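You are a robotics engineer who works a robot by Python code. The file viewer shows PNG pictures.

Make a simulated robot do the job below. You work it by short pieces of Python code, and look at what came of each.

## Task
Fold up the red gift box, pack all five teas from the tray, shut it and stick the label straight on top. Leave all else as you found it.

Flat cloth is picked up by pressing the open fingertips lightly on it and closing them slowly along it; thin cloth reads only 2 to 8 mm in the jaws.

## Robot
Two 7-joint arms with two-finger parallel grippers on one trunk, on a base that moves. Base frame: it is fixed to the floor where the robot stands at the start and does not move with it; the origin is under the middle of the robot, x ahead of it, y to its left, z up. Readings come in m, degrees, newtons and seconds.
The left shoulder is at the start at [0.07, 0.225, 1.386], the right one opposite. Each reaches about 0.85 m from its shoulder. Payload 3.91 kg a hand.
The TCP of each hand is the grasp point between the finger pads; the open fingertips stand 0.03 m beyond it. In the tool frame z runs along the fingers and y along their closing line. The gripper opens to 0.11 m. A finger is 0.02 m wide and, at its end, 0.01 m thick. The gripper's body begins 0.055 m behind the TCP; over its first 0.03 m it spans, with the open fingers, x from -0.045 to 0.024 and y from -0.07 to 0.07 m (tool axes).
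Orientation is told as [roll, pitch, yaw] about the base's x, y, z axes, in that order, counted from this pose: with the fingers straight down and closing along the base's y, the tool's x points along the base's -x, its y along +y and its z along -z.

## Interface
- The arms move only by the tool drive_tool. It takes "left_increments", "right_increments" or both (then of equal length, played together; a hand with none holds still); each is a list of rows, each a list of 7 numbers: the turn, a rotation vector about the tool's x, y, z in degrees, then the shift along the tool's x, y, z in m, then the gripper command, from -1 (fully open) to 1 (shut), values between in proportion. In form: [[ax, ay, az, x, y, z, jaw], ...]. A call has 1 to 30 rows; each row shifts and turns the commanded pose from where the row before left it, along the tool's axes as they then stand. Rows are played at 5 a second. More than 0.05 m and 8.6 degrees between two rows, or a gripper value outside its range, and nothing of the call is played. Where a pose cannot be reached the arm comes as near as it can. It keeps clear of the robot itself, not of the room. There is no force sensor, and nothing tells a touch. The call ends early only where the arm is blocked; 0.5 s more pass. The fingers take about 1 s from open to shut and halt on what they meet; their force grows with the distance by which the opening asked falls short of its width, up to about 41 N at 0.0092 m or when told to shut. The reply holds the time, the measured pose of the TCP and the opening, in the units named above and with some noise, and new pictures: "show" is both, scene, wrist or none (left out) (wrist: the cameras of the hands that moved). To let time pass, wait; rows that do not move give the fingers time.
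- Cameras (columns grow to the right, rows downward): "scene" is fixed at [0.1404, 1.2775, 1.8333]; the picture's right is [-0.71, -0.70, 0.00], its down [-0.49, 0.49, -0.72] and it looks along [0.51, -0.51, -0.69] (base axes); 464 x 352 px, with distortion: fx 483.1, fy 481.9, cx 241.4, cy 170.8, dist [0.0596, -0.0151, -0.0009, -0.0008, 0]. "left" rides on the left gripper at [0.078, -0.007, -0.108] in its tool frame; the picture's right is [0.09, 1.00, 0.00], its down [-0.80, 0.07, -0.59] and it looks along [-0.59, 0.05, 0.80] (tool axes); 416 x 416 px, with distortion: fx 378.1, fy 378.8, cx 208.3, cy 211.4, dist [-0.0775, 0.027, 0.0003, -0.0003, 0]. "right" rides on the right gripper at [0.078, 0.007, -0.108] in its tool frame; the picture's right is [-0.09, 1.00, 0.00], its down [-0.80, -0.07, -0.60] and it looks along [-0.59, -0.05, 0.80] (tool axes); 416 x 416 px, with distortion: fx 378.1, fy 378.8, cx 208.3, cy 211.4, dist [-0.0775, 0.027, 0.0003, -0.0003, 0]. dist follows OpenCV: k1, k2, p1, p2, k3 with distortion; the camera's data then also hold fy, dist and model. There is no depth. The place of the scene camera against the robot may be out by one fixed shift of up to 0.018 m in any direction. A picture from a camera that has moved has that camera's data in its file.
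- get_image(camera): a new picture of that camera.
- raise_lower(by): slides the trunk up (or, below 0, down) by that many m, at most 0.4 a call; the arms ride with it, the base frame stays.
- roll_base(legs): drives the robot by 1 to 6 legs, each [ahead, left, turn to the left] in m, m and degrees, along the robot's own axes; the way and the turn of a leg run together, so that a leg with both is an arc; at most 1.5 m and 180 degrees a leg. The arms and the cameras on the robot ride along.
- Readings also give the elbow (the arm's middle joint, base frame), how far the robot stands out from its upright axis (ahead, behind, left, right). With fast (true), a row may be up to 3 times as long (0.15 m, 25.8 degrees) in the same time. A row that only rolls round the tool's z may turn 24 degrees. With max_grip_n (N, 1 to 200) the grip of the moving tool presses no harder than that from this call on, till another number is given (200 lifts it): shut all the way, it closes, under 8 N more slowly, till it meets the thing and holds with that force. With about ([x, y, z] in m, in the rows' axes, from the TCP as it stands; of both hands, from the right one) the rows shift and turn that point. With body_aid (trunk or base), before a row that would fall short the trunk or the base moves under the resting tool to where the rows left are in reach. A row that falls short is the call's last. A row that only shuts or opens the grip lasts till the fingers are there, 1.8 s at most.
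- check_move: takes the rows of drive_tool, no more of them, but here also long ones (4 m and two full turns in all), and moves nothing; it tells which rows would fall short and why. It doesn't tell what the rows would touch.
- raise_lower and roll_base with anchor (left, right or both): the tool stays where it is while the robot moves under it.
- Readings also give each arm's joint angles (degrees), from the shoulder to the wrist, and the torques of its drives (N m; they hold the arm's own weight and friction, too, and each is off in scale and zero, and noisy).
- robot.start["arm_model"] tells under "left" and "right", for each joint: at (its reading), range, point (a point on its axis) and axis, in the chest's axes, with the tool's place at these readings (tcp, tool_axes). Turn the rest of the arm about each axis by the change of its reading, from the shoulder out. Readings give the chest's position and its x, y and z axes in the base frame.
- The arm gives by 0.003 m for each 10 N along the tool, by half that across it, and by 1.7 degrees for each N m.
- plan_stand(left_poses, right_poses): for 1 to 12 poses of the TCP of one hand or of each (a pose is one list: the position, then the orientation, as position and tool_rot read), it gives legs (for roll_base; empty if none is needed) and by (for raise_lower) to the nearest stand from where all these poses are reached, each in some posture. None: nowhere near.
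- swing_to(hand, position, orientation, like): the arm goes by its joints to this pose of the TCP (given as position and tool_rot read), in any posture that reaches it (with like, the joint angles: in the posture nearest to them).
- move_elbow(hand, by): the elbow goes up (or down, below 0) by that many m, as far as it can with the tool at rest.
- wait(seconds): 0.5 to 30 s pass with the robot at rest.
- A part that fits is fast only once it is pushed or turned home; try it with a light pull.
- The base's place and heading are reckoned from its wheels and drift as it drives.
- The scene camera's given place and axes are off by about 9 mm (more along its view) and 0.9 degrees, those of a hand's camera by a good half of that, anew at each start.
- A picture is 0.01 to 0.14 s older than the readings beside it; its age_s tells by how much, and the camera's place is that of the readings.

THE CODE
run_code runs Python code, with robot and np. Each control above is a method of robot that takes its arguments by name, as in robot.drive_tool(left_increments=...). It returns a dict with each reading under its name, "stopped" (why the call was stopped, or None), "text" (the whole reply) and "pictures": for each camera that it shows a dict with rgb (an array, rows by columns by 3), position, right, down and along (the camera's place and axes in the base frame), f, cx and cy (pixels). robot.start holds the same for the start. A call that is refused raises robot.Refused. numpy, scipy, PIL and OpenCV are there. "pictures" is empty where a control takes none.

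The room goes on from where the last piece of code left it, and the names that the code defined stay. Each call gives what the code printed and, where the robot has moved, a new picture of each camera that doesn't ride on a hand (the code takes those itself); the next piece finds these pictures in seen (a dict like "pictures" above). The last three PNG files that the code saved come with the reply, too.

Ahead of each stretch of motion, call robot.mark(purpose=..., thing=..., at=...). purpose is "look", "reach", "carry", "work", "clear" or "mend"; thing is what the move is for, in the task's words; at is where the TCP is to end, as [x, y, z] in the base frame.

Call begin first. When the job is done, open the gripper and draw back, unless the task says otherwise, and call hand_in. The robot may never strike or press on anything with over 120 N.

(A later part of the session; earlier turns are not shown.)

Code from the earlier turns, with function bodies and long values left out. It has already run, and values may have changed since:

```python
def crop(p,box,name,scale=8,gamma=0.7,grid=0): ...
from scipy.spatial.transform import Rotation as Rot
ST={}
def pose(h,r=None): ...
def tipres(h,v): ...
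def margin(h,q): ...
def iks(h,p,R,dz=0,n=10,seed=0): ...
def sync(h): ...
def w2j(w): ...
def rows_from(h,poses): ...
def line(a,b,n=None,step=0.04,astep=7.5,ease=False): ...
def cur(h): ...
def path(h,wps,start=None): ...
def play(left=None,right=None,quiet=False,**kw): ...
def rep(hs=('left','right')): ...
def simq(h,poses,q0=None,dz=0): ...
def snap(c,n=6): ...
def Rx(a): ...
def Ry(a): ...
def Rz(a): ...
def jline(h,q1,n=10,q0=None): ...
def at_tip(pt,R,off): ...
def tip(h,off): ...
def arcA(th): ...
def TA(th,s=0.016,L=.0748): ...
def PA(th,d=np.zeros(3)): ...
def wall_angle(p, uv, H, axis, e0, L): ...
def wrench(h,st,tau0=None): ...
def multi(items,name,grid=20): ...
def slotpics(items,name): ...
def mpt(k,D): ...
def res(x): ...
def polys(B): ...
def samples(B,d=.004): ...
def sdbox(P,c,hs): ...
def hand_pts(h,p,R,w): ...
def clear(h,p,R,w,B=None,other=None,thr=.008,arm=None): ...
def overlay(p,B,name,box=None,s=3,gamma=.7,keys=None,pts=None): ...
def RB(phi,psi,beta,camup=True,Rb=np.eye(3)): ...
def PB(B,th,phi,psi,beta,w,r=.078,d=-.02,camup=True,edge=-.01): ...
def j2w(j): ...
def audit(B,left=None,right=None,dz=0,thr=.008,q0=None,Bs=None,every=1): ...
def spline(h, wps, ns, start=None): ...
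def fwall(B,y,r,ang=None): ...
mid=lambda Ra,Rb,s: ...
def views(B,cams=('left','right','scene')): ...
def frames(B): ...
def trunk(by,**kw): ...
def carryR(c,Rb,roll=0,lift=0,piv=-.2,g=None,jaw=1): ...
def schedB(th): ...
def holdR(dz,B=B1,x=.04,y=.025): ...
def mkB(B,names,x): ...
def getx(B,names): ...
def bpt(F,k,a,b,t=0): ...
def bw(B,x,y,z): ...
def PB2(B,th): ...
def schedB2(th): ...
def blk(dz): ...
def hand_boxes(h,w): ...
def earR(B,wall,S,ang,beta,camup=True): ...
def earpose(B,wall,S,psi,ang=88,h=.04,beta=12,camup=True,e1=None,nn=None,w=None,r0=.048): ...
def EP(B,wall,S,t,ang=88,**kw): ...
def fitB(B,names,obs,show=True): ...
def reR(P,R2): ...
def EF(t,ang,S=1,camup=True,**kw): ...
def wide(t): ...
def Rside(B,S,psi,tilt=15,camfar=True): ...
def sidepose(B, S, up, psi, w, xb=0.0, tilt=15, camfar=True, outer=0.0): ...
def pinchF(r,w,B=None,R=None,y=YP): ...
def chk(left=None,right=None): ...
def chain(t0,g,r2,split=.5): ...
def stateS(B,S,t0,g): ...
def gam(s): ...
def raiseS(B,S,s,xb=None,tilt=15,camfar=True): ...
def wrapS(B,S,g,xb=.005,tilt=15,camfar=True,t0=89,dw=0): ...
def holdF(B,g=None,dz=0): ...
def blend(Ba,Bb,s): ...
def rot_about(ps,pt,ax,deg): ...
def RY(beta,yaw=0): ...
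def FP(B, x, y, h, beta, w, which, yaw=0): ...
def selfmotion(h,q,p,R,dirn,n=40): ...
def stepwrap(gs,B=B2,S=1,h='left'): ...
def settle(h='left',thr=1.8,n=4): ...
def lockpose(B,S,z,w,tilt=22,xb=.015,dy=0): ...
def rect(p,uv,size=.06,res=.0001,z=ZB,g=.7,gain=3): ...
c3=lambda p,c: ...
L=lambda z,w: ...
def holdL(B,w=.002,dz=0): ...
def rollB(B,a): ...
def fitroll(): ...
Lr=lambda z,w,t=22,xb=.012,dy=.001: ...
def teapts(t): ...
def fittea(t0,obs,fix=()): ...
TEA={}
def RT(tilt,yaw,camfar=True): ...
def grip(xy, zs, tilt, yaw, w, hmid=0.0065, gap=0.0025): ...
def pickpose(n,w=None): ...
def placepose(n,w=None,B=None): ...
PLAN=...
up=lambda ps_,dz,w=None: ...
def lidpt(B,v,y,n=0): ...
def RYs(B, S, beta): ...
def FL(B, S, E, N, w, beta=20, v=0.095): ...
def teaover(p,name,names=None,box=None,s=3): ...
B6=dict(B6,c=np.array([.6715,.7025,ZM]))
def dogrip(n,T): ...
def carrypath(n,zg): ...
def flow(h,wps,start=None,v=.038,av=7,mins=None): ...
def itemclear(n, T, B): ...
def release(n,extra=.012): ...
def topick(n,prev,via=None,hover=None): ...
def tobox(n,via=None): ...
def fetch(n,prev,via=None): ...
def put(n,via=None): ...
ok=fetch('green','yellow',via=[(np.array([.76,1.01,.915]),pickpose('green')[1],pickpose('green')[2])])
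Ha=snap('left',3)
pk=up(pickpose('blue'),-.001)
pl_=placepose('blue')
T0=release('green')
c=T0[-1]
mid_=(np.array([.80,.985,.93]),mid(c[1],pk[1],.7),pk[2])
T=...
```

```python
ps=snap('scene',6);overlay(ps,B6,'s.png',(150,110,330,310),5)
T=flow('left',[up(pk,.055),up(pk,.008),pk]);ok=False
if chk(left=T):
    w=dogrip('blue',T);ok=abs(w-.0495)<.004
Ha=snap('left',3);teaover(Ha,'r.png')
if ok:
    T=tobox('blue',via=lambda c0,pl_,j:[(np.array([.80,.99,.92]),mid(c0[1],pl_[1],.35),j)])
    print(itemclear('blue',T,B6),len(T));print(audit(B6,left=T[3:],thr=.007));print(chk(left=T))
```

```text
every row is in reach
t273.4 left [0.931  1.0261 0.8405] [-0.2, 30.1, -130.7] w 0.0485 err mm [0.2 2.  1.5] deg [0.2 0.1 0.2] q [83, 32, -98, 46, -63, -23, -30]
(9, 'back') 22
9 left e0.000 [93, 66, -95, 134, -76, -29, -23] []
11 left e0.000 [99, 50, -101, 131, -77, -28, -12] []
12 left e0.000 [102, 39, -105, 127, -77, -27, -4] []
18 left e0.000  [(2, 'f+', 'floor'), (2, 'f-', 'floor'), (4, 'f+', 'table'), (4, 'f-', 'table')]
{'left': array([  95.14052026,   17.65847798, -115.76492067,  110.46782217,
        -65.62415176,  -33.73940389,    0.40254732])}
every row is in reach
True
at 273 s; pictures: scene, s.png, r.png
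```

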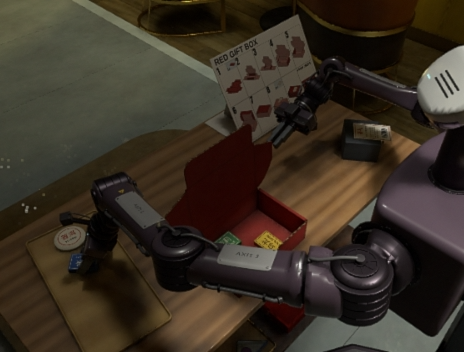

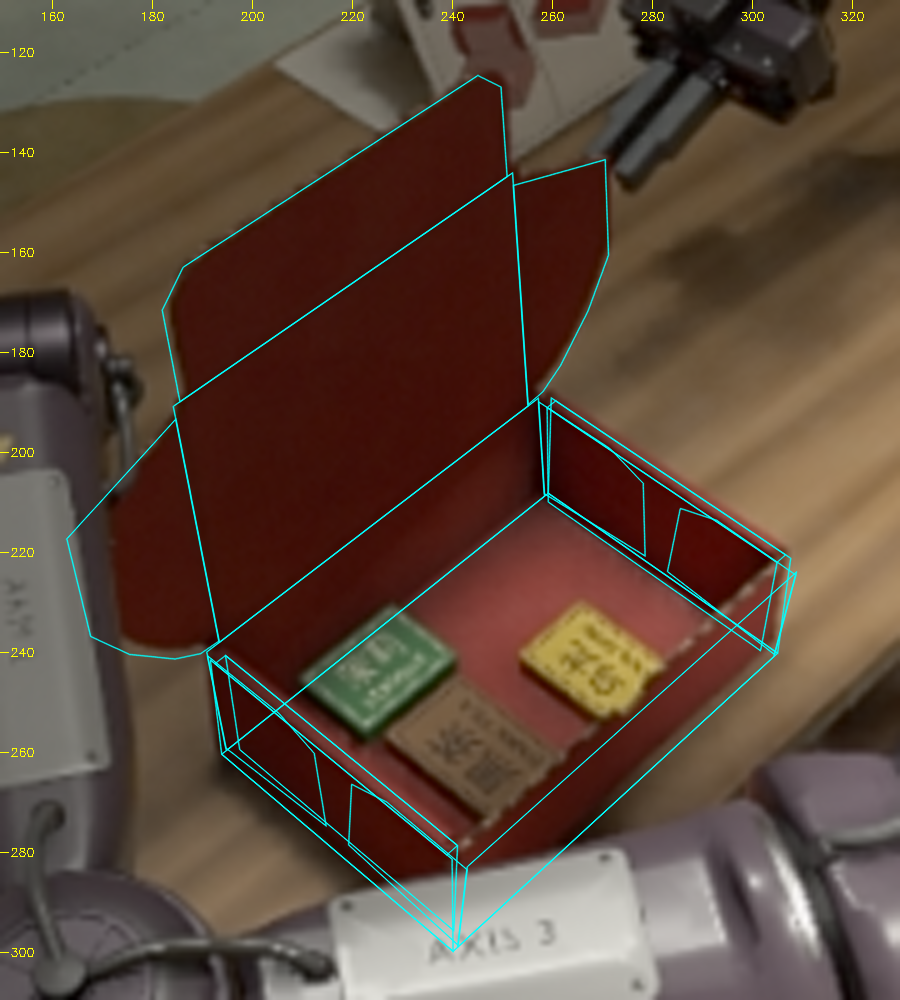

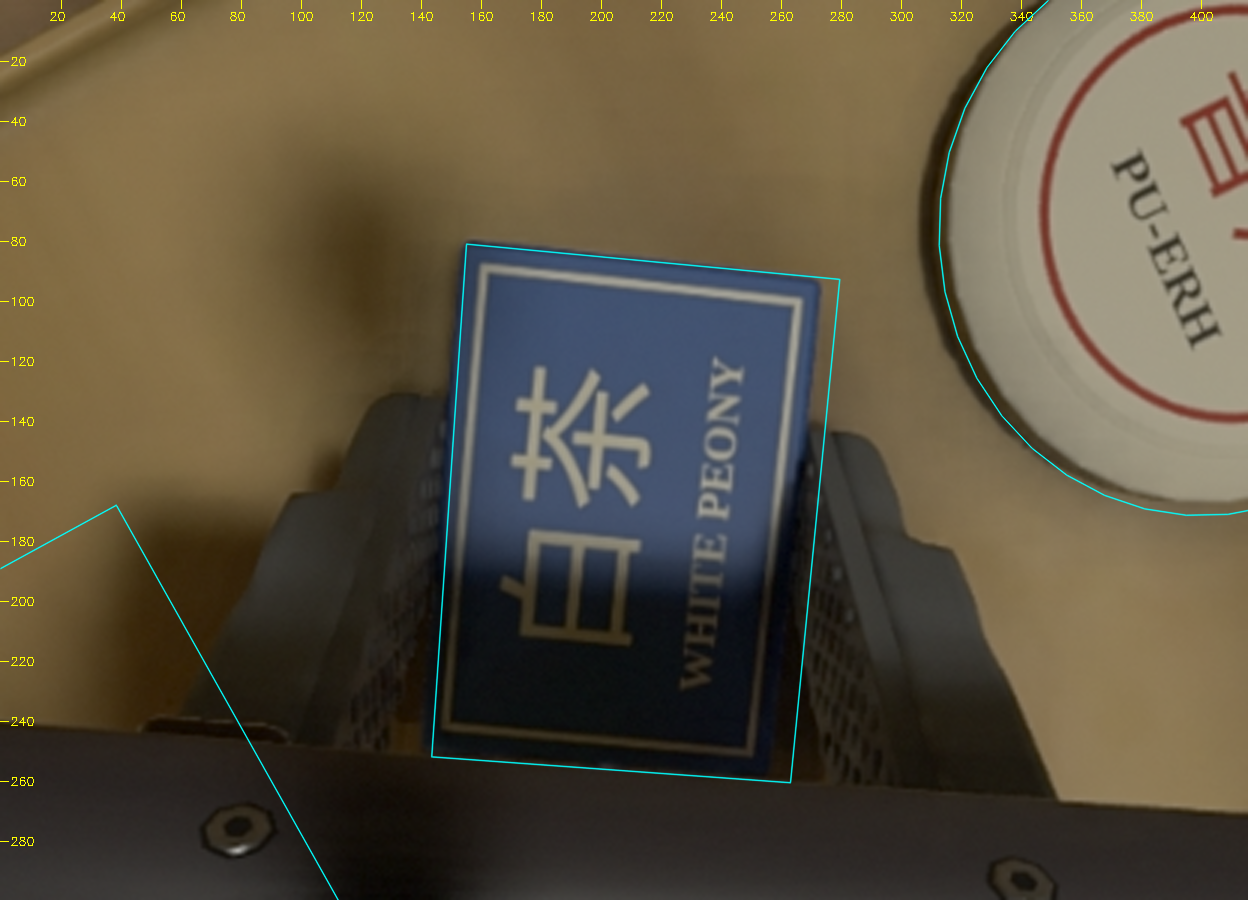

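```python
PLAN['blue']=(30,49.2,.0495,.0428,-.040,0);B6['front']=88
T=tobox('blue',via=lambda c0,pl_,j:[(np.array([.80,.99,.92]),mid(c0[1],pl_[1],.35),j)])
print(itemclear('blue',T,B6));audit(B6,left=T[12:],thr=.007)
robot.mark(purpose='carry',thing='blue tea (white peony)',at=T[-1][0].round(3).tolist())
play(left=T);print(ST['left_elbow'])
H5=snap('left',4);overlay(H5,B6,'l.png',keys=['floor','inL','inR','front','back']);
```

```text
(6, 'back')
0 left e0.000 [93, 66, -95, 134, -76, -29, -23] []
1 left e0.000 [95, 60, -97, 133, -76, -28, -20] []
2 left e0.000 [99, 50, -101, 131, -77, -28, -12] []
3 left e0.000 [102, 39, -105, 127, -77, -27, -4] []
9 left e0.000  [(2, 'f+', 'floor'), (2, 'f-', 'floor'), (4, 'f+', 'table'), (4, 'f-', 'table')]
t278.8 left [0.7057 0.6649 0.8387] [-0.2, 30.1, -179.5] w 0.0485 err mm [-0.2  2.2  3.1] deg [ 0.2 -0.1  0.3] q [100, 15, -120, 111, -63, -31, 4]
[0.6001, 0.9114, 1.2149]
at 279 s; pictures: scene, l.png
```

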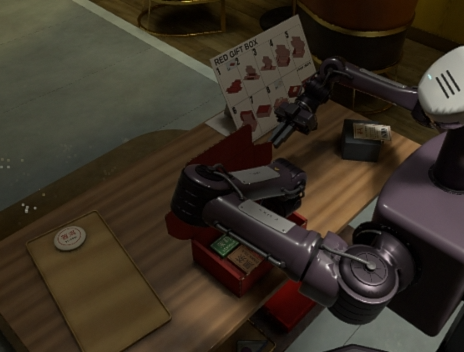

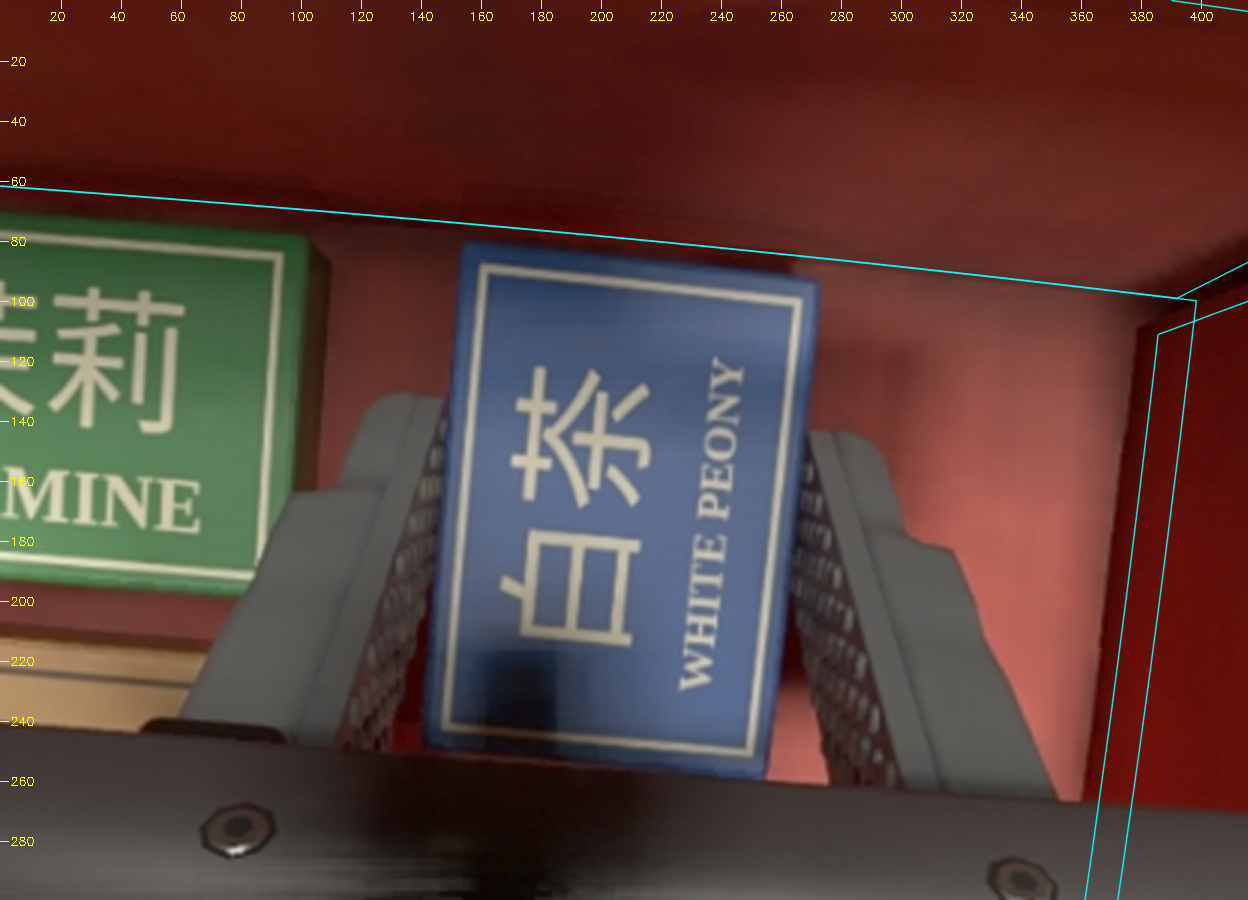

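```python
TEA['white'][:2]+=[.001,.0005];TEA['white'][3:5]=.079
PLAN['white']=(41,12,.079,.028,0,.014)
pk=up(pickpose('white',.102),-.001)
T0=release('blue',.009);c=T0[-1]
T=T0+flow('left',[(c[0]+[-.003,0,.05],c[1],c[2]),(np.array([.695,.75,.925]),c[1],c[2]),(np.array([.705,.90,.935]),mid(c[1],pk[1],.4),w2j(.085)),(np.array([.80,.99,.92]),mid(c[1],pk[1],.7),pk[2]),(pk[0]+[-.035,-.005,.045],pk[1],pk[2]),up(pk,.008),pk],start=c)
print(len(T),audit(B6,left=T[:-6],thr=.008),simq('left',T)[-1][:2])
if chk(left=T):
    robot.mark(purpose='reach',thing='round tea cake (pu-erh)',at=pk[0].round(3).tolist())
    play(left=T);Ha=snap('left',3);teaover(Ha,'r.png',['white'])
```

```text
0 left e0.000  [(2, 'f+', 'floor'), (2, 'f-', 'floor'), (4, 'f+', 'table'), (4, 'f-', 'table')]
22 {'left': array([ 83.94599216,  63.56744625, -92.43147086,  89.94797765,
       -47.9350605 , -23.54014401, -62.80530657])} (array([ 74.75113323,  29.92027038, -86.66227815,  32.31770018,
       -35.7752794 , -10.70781021, -82.37727273]), np.float64(2.068698849070444e-07))
every row is in reach
t284.8 left [1.0145 1.015  0.8382] [-0.6, 40.9, -168.2] w 0.1027 err mm [-1.7  2.3  1. ] deg [0.4 0.2 0.2] q [85, 30, -118, 40, -30, -1, -57]
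at 285 s; pictures: scene, r.png
```

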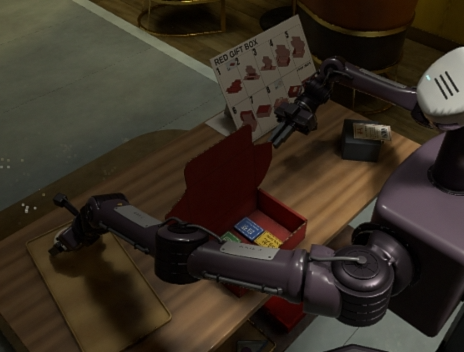

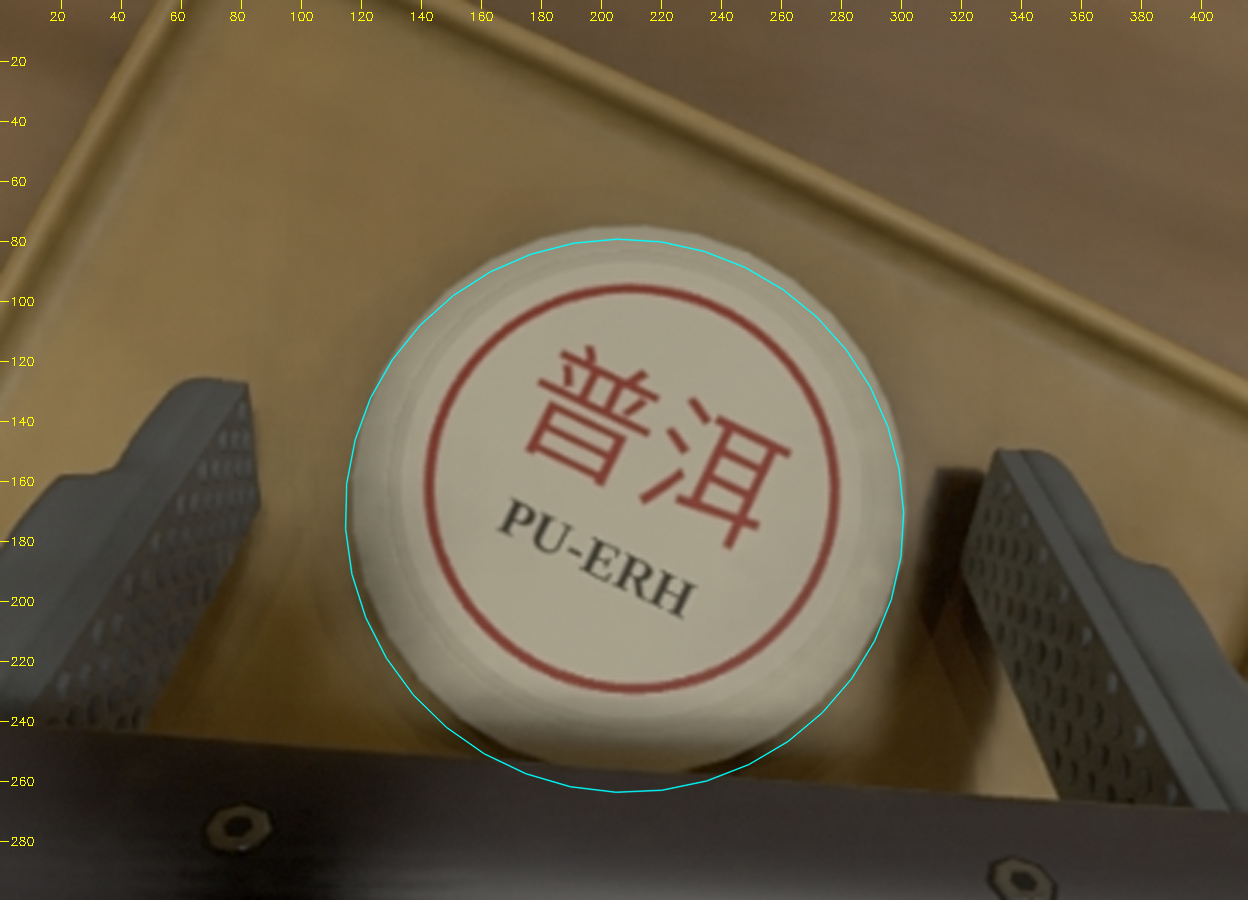

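```python
c=cur('left');d=Rz(12)[:,0]
TEA['white'][:2]+=d[:2]*.0025
pk2=(c[0]+d*.0045+[0,-.001,-.0005],c[1],w2j(.088))
w=dogrip('white',[pk2]);Ha=snap('left',3);teaover(Ha,'r.png',['white'])
if abs(w-.079)<.004:
    T=tobox('white',via=lambda c0,pl_,j:[(np.array([.82,1.0,.92]),mid(c0[1],pl_[1],.35),j)])
    print(itemclear('white',T,B6),len(T));print(audit(B6,left=T[3:],thr=.009));print(chk(left=T))
```

```text
t285.6 left [1.0187 1.0137 0.8394] [-0.3, 41.1, -167.9] w 0.0778 err mm [-1.9  1.1  2.7] deg [ 0.2 -0.1  0.3] q [85, 29, -118, 38, -30, 0, -58]
(9, 'back') 24
9 left e0.000 [77, 94, -88, 138, -49, -34, -56] []
10 left e0.000 [76, 90, -86, 139, -52, -36, -52] []
11 left e0.000 [76, 83, -84, 139, -59, -40, -44] []
12 left e0.000 [77, 74, -83, 139, -67, -43, -35] []
13 left e0.000 [80, 65, -85, 138, -74, -45, -25] []
14 left e0.000 [86, 53, -92, 136, -80, -46, -12] []
15 left e0.000 [96, 40, -103, 133, -81, -44, 1] []
16 left e0.000 [101, 30, -109, 129, -79, -42, 9] []
17 left e0.000 [104, 25, -113, 127, -77, -41, 12] []
{'left': array([  94.34240236,   24.57286817, -117.82266183,  121.65091459,
        -68.84184205,  -50.90141409,    5.2619863 ])}
every row is in reach
True
at 286 s; pictures: scene, r.png
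```

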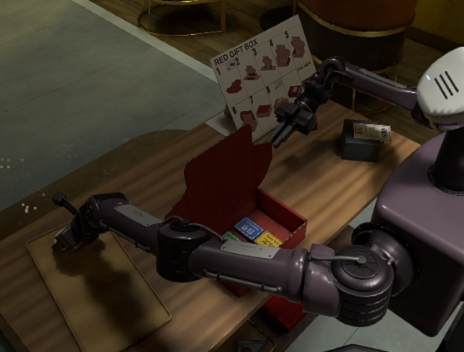

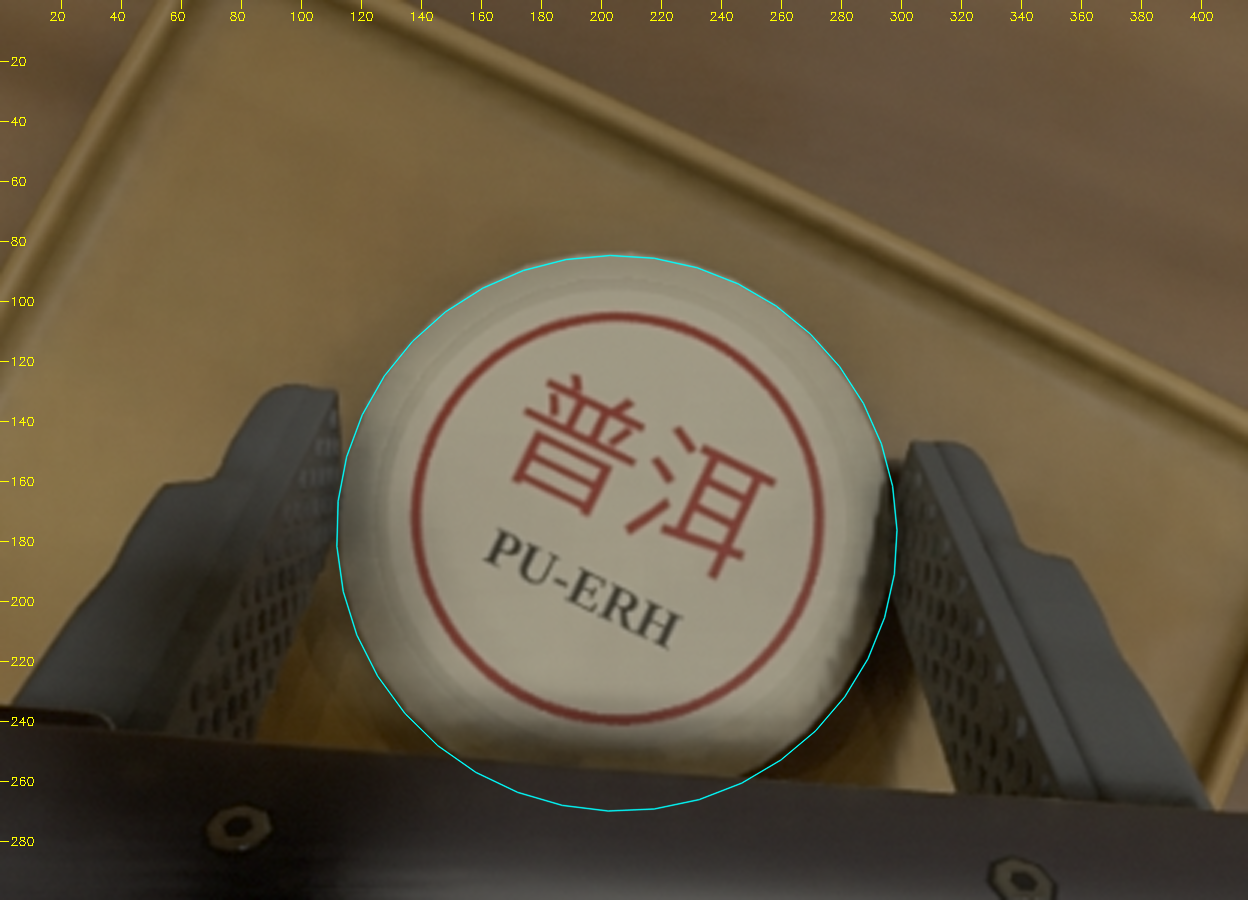

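```python
PLAN['white']=(41,12,.0785,.026,.001,.014)
c0,pl_,j,zt=carrypath('white',pose('left')[0][2])
W=[(c0[0]+[-.008,0,.025],c0[1],j),(np.array([.93,1.008,.895]),c0[1],j),(np.array([.80,.995,.92]),mid(c0[1],pl_[1],.35),j),(np.array([.70,.925,zt]),mid(c0[1],pl_[1],.7),j),(np.array([.688,.82,zt+.003]),pl_[1],j),(np.array([pl_[0][0],pl_[0][1],.912]),pl_[1],j),up(pl_,.012),pl_]
T=flow('left',W,mins=[2,1,1,1,1,1,1,1],v=.035)
print(itemclear('white',T,B6),len(T));audit(B6,left=T[8:],thr=.009)
if chk(left=T):
    robot.mark(purpose='carry',thing='round tea cake (pu-erh)',at=pl_[0].round(3).tolist())
    play(left=T[:2]);Hb=snap('left',2)
    dd=np.abs(Hb['rgb'][100:240,140:270].astype(float)-Ha['rgb'][100:240,140:270]).mean();print('picture change',dd)
    if abs(ST['left_gripper_width']-w)<.001 and dd<14:
        play(left=T[2:])
    H6=snap('left',4);overlay(H6,B6,'l.png',keys=['floor','inL','inR','front','back'])
```

```text
(11, 'back') 24
6 left e0.000 [85, 78, -93, 137, -60, -40, -41] []
7 left e0.000 [85, 71, -92, 137, -65, -42, -34] []
8 left e0.000 [86, 64, -92, 137, -71, -44, -25] []
9 left e0.000 [90, 54, -96, 135, -77, -45, -13] []
10 left e0.000 [96, 41, -103, 133, -80, -44, 0] []
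11 left e0.000 [101, 30, -109, 130, -79, -42, 9] []
12 left e0.000 [104, 25, -113, 128, -77, -41, 13] []
every row is in reach
t286.5 left [1.0119 1.0135 0.862 ] [-0.3, 41.1, -167.9] w 0.0778 err mm [-0.7  0.9  0.3] deg [ 0.2 -0.1  0.3] q [89, 33, -118, 45, -32, -3, -57]
picture change 6.506446886446886
t291.3 left [0.6848 0.7034 0.8516] [-0.3, 41.4, -179.5] w 0.0778 err mm [ 0.  -0.2  3.1] deg [ 0.2 -0.4  0.4] q [101, 19, -124, 122, -67, -48, 13]
at 291 s; pictures: scene, l.png
```

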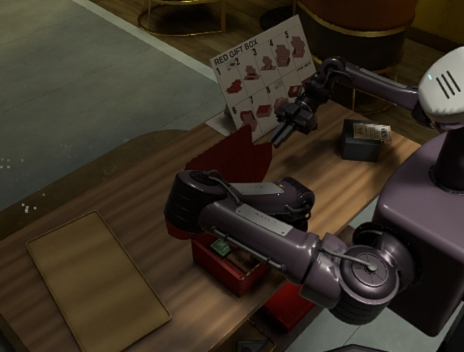

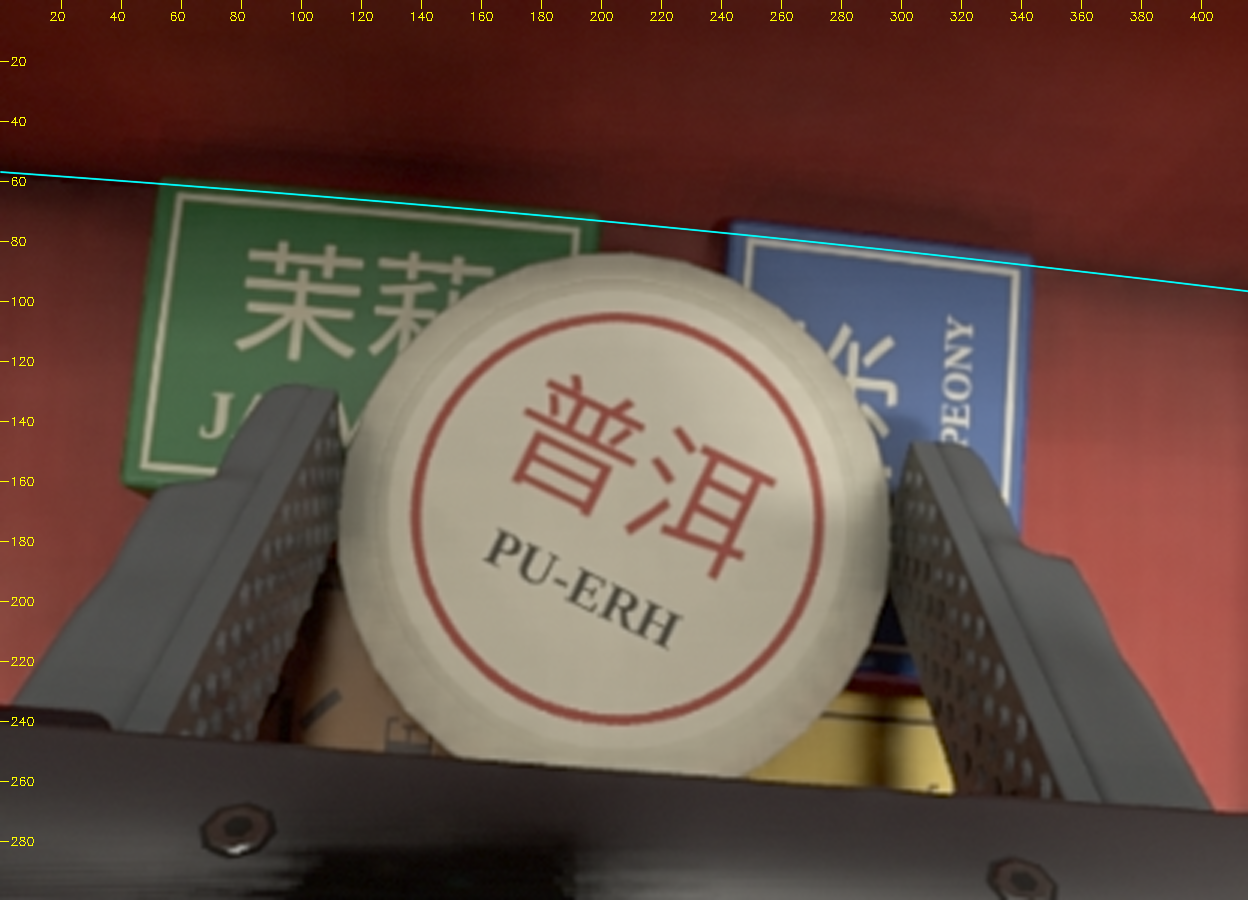

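```python
def TP(B,S,b,ov,w,beta):
    o,u,v,n,_=frames(B)['tuck'];t=np.radians(beta);z=-S*v*np.cos(t)-u*np.sin(t);x=S*v*np.sin(t)-u*np.cos(t);R=np.c_[x,np.cross(z,x),z]
    return (o+u*b+v*S*(.109-ov)-z*.03,R,w2j(w) if w else 1)
T0=release('white',.012);c=T0[-1]
hL=TP(B6,1,.036,.042,.03,20);preL=TP(B6,1,.052,-.02,.03,20)
print(np.degrees(Rot.from_matrix(c[1].T@hL[1]).as_rotvec()).round(),hL[0].round(3))
W=[(c[0]+[0,.005,.055],c[1],c[2]),(np.array([.695,.78,.96]),mid(c[1],hL[1],.15),c[2]),(np.array([.715,.88,1.03]),mid(c[1],hL[1],.55),w2j(.05)),(np.array([.765,.885,1.09]),mid(c[1],hL[1],.92),w2j(.03)),preL,hL]
TL=T0+flow('left',W,start=c)
print(len(TL),audit(B6,left=TL,thr=.012));print(chk(left=TL))
for i,s in enumerate(simq('left',TL)):
    if i%4==0: print(s[0].round().astype(int).tolist(),s[2][3].round(2))
```

```text
[ -22.  -88. -101.] [0.778 0.798 1.083]
0 left e0.000  [(10, 'block', 'front')]
13 left e0.000 [113, 68, -102, 101, -76, 34, -3] []
14 left e0.000 [114, 67, -104, 97, -76, 39, -1] []
15 left e0.000 [114, 65, -105, 93, -76, 45, 1] []
26 {'left': array([ 88.89507333,  61.31518115, -83.91558497,  86.30985375,
       -49.07743427,  59.73535405,  55.05713917])}
every row is in reach
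True
[98, 23, -122, 122, -66, -49, 7] [0.59 0.95 1.2 ]
[110, 45, -111, 131, -69, -26, 1] [0.52 1.04 1.25]
[111, 65, -102, 122, -71, 5, -6] [0.44 1.11 1.22]
[113, 68, -102, 105, -76, 29, -5] [0.43 1.11 1.22]
[115, 64, -107, 90, -76, 50, 4] [0.44 1.1  1.23]
[113, 61, -110, 78, -70, 68, 20] [0.46 1.1  1.23]
[95, 62, -89, 82, -54, 65, 50] [0.46 1.1  1.19]
at 291 s; pictures: scene
```

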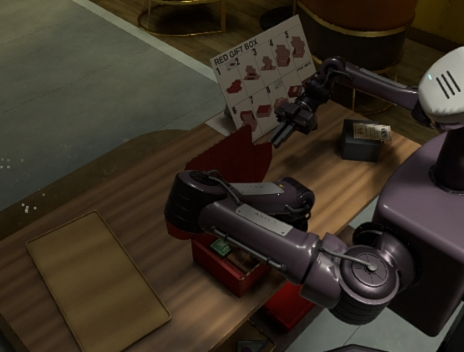

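```python
robot.mark(purpose='reach',thing='lid of the gift box',at=hL[0].round(3).tolist())
play(left=TL);rep(['right'])
V=views(B6)
```

```text
t298.1 left [0.7779 0.798  1.0822] [-14.2, -69.2, -76.1] w 0.0299 err mm [-0.5 -0.3 -0.5] deg [ 0.2 -0.   0.3] q [85, 61, -78, 88, -52, 57, 54]
t298.1 right [0.7982 0.465  0.9705] [14.4, -69.3, 76.9] w 0.0117 err mm [-1.7  0.9  0.2] deg [-0.1  0.   0.1] q [58, 48, -50, 73, -75, 43, 27]
at 298 s; pictures: scene, l.png, r.png, s.png
```

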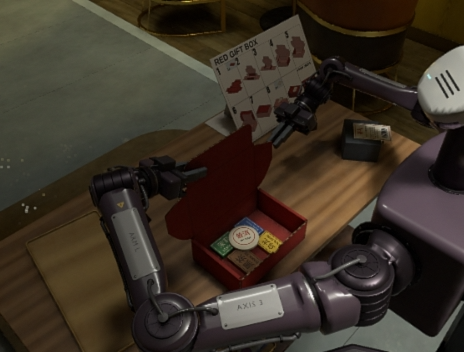

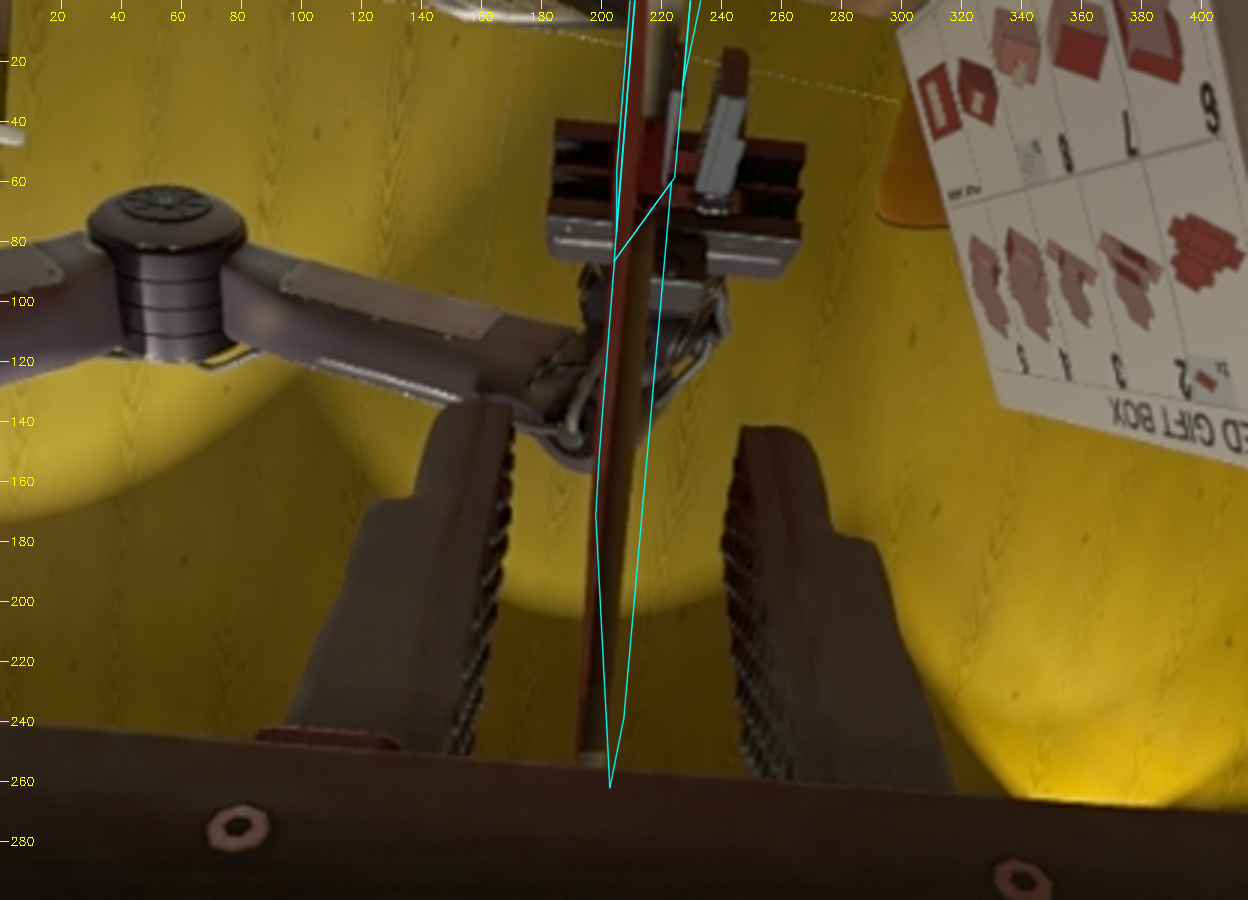

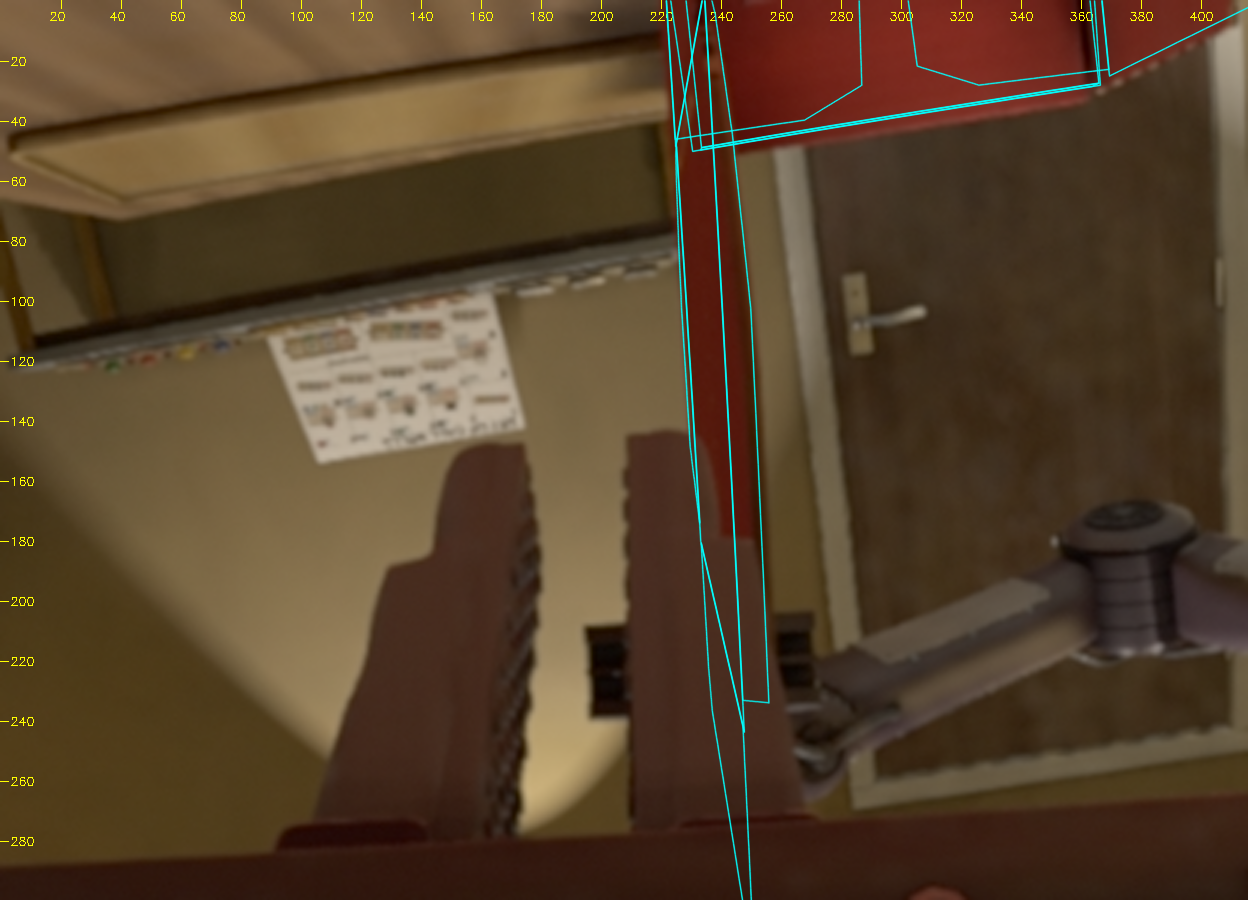

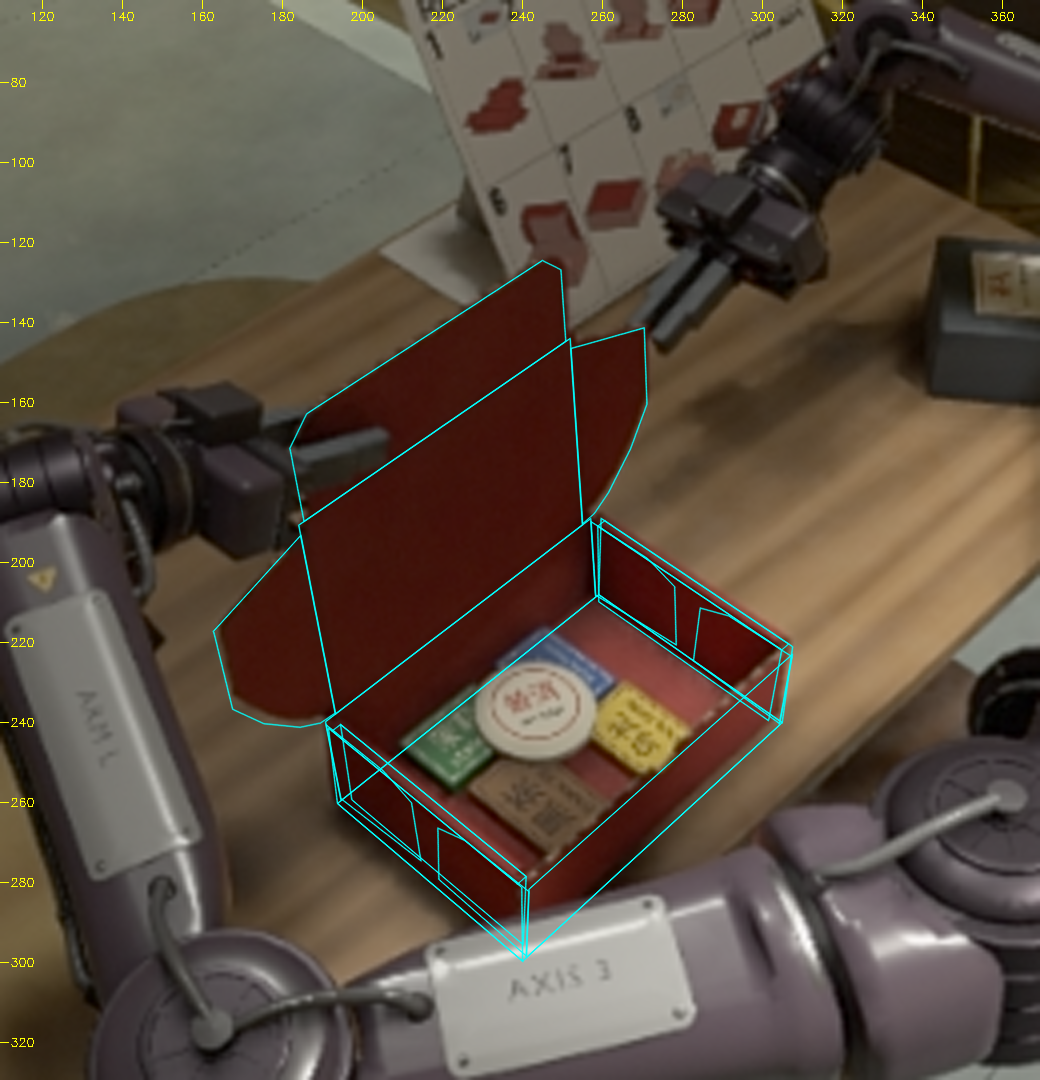

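```python
Lc=V['left'];p_=dict(Lc);p_['rgb']=Lc['rgb'][::-1,::-1];p_.pop('rgbf',None)
if 'rgbf' in Lc: p_['rgbf']=Lc['rgbf'][::-1,::-1]
crop(p_,(0,270,125,416),'z.png',8,.8)
def flapseq(B,S,start):
    W=[FL(B,S,.078,-.019,.045),FL(B,S,.055,-.017,.058),FL(B,S,.050,.012,.058),FL(B,S,.033,.034,.058),FL(B,S,.006,.043,.058),FL(B,S,-.0135,.041,.052),FL(B,S,-.025,.035,.042)]
    return W
k='flapR';W=flapseq(B6,-1,None);TR=spline('right',W,[1,2,2,2,2,1,1])
ang=[0,0,0,8,24,40,54,70,85,110,127]
audit(B6,right=TR,Bs=[dict(B6,flapR=a) for a in ang],thr=.006)
cl=cur('left');pinL=(cl[0]+[-.001,0,0],cl[1],1)
if chk([pinL]*len(TR),TR):
    robot.mark(purpose='work',thing='right side flap of the lid',at=TR[-1][0].round(3).tolist())
    play(left=[pinL]*3,right=TR[:3]);play(right=TR[3:]);rep(['left'])
    V=views(dict(B6,flapR=127),('right','scene'))
```

```text
2 right e0.000  [(6, 'f+', 'flapR')]
3 right e0.000  [(2, 'f+', 'flapR')]
4 right e0.000  [(0, 'f+', 'flapR')]
5 right e0.000  [(1, 'f+', 'flapR')]
6 right e0.000  [(0, 'f+', 'flapR')]
7 right e0.000  [(2, 'f+', 'flapR')]
8 right e0.000  [(1, 'f+', 'flapR')]
9 right e0.000  [(1, 'f+', 'flapR')]
10 right e0.000  [(1, 'f+', 'flapR'), (6, 'f-', 'flapR'), (6, 'f-', 'lid'), (6, 'f-2', 'flapR'), (6, 'f-2', 'lid')]
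every row is in reach
t300.1 left [0.7773 0.7986 1.0824] [-14.2, -69.2, -76.0] w 0.0018 err mm [-0.1  0.3 -0.3] deg [ 0.2 -0.   0.4] q [87, 62, -80, 89, -50, 58, 56]
t300.1 right [0.8133 0.5039 0.9688] [14.9, -69.3, 76.6] w 0.0579 err mm [-2.8  0.3  0.1] deg [-0.1  0.2  0.3] q [61, 44, -54, 71, -70, 41, 31]
t302.2 right [0.7523 0.5837 0.9745] [13.4, -69.2, 77.9] w 0.0422 err mm [-3.6  0.4  0.6] deg [-0.3 -0.3  0.2] q [49, 44, -46, 94, -61, 28, 46]
t302.2 left [0.7765 0.7997 1.0821] [-14.0, -69.2, -76.2] w 0.0018 err mm [-0.9  1.4 -0.6] deg [ 0.2 -0.1  0.4] q [87, 62, -80, 88, -50, 58, 55]
at 302 s; pictures: scene, z.png, r.png, s.png
```

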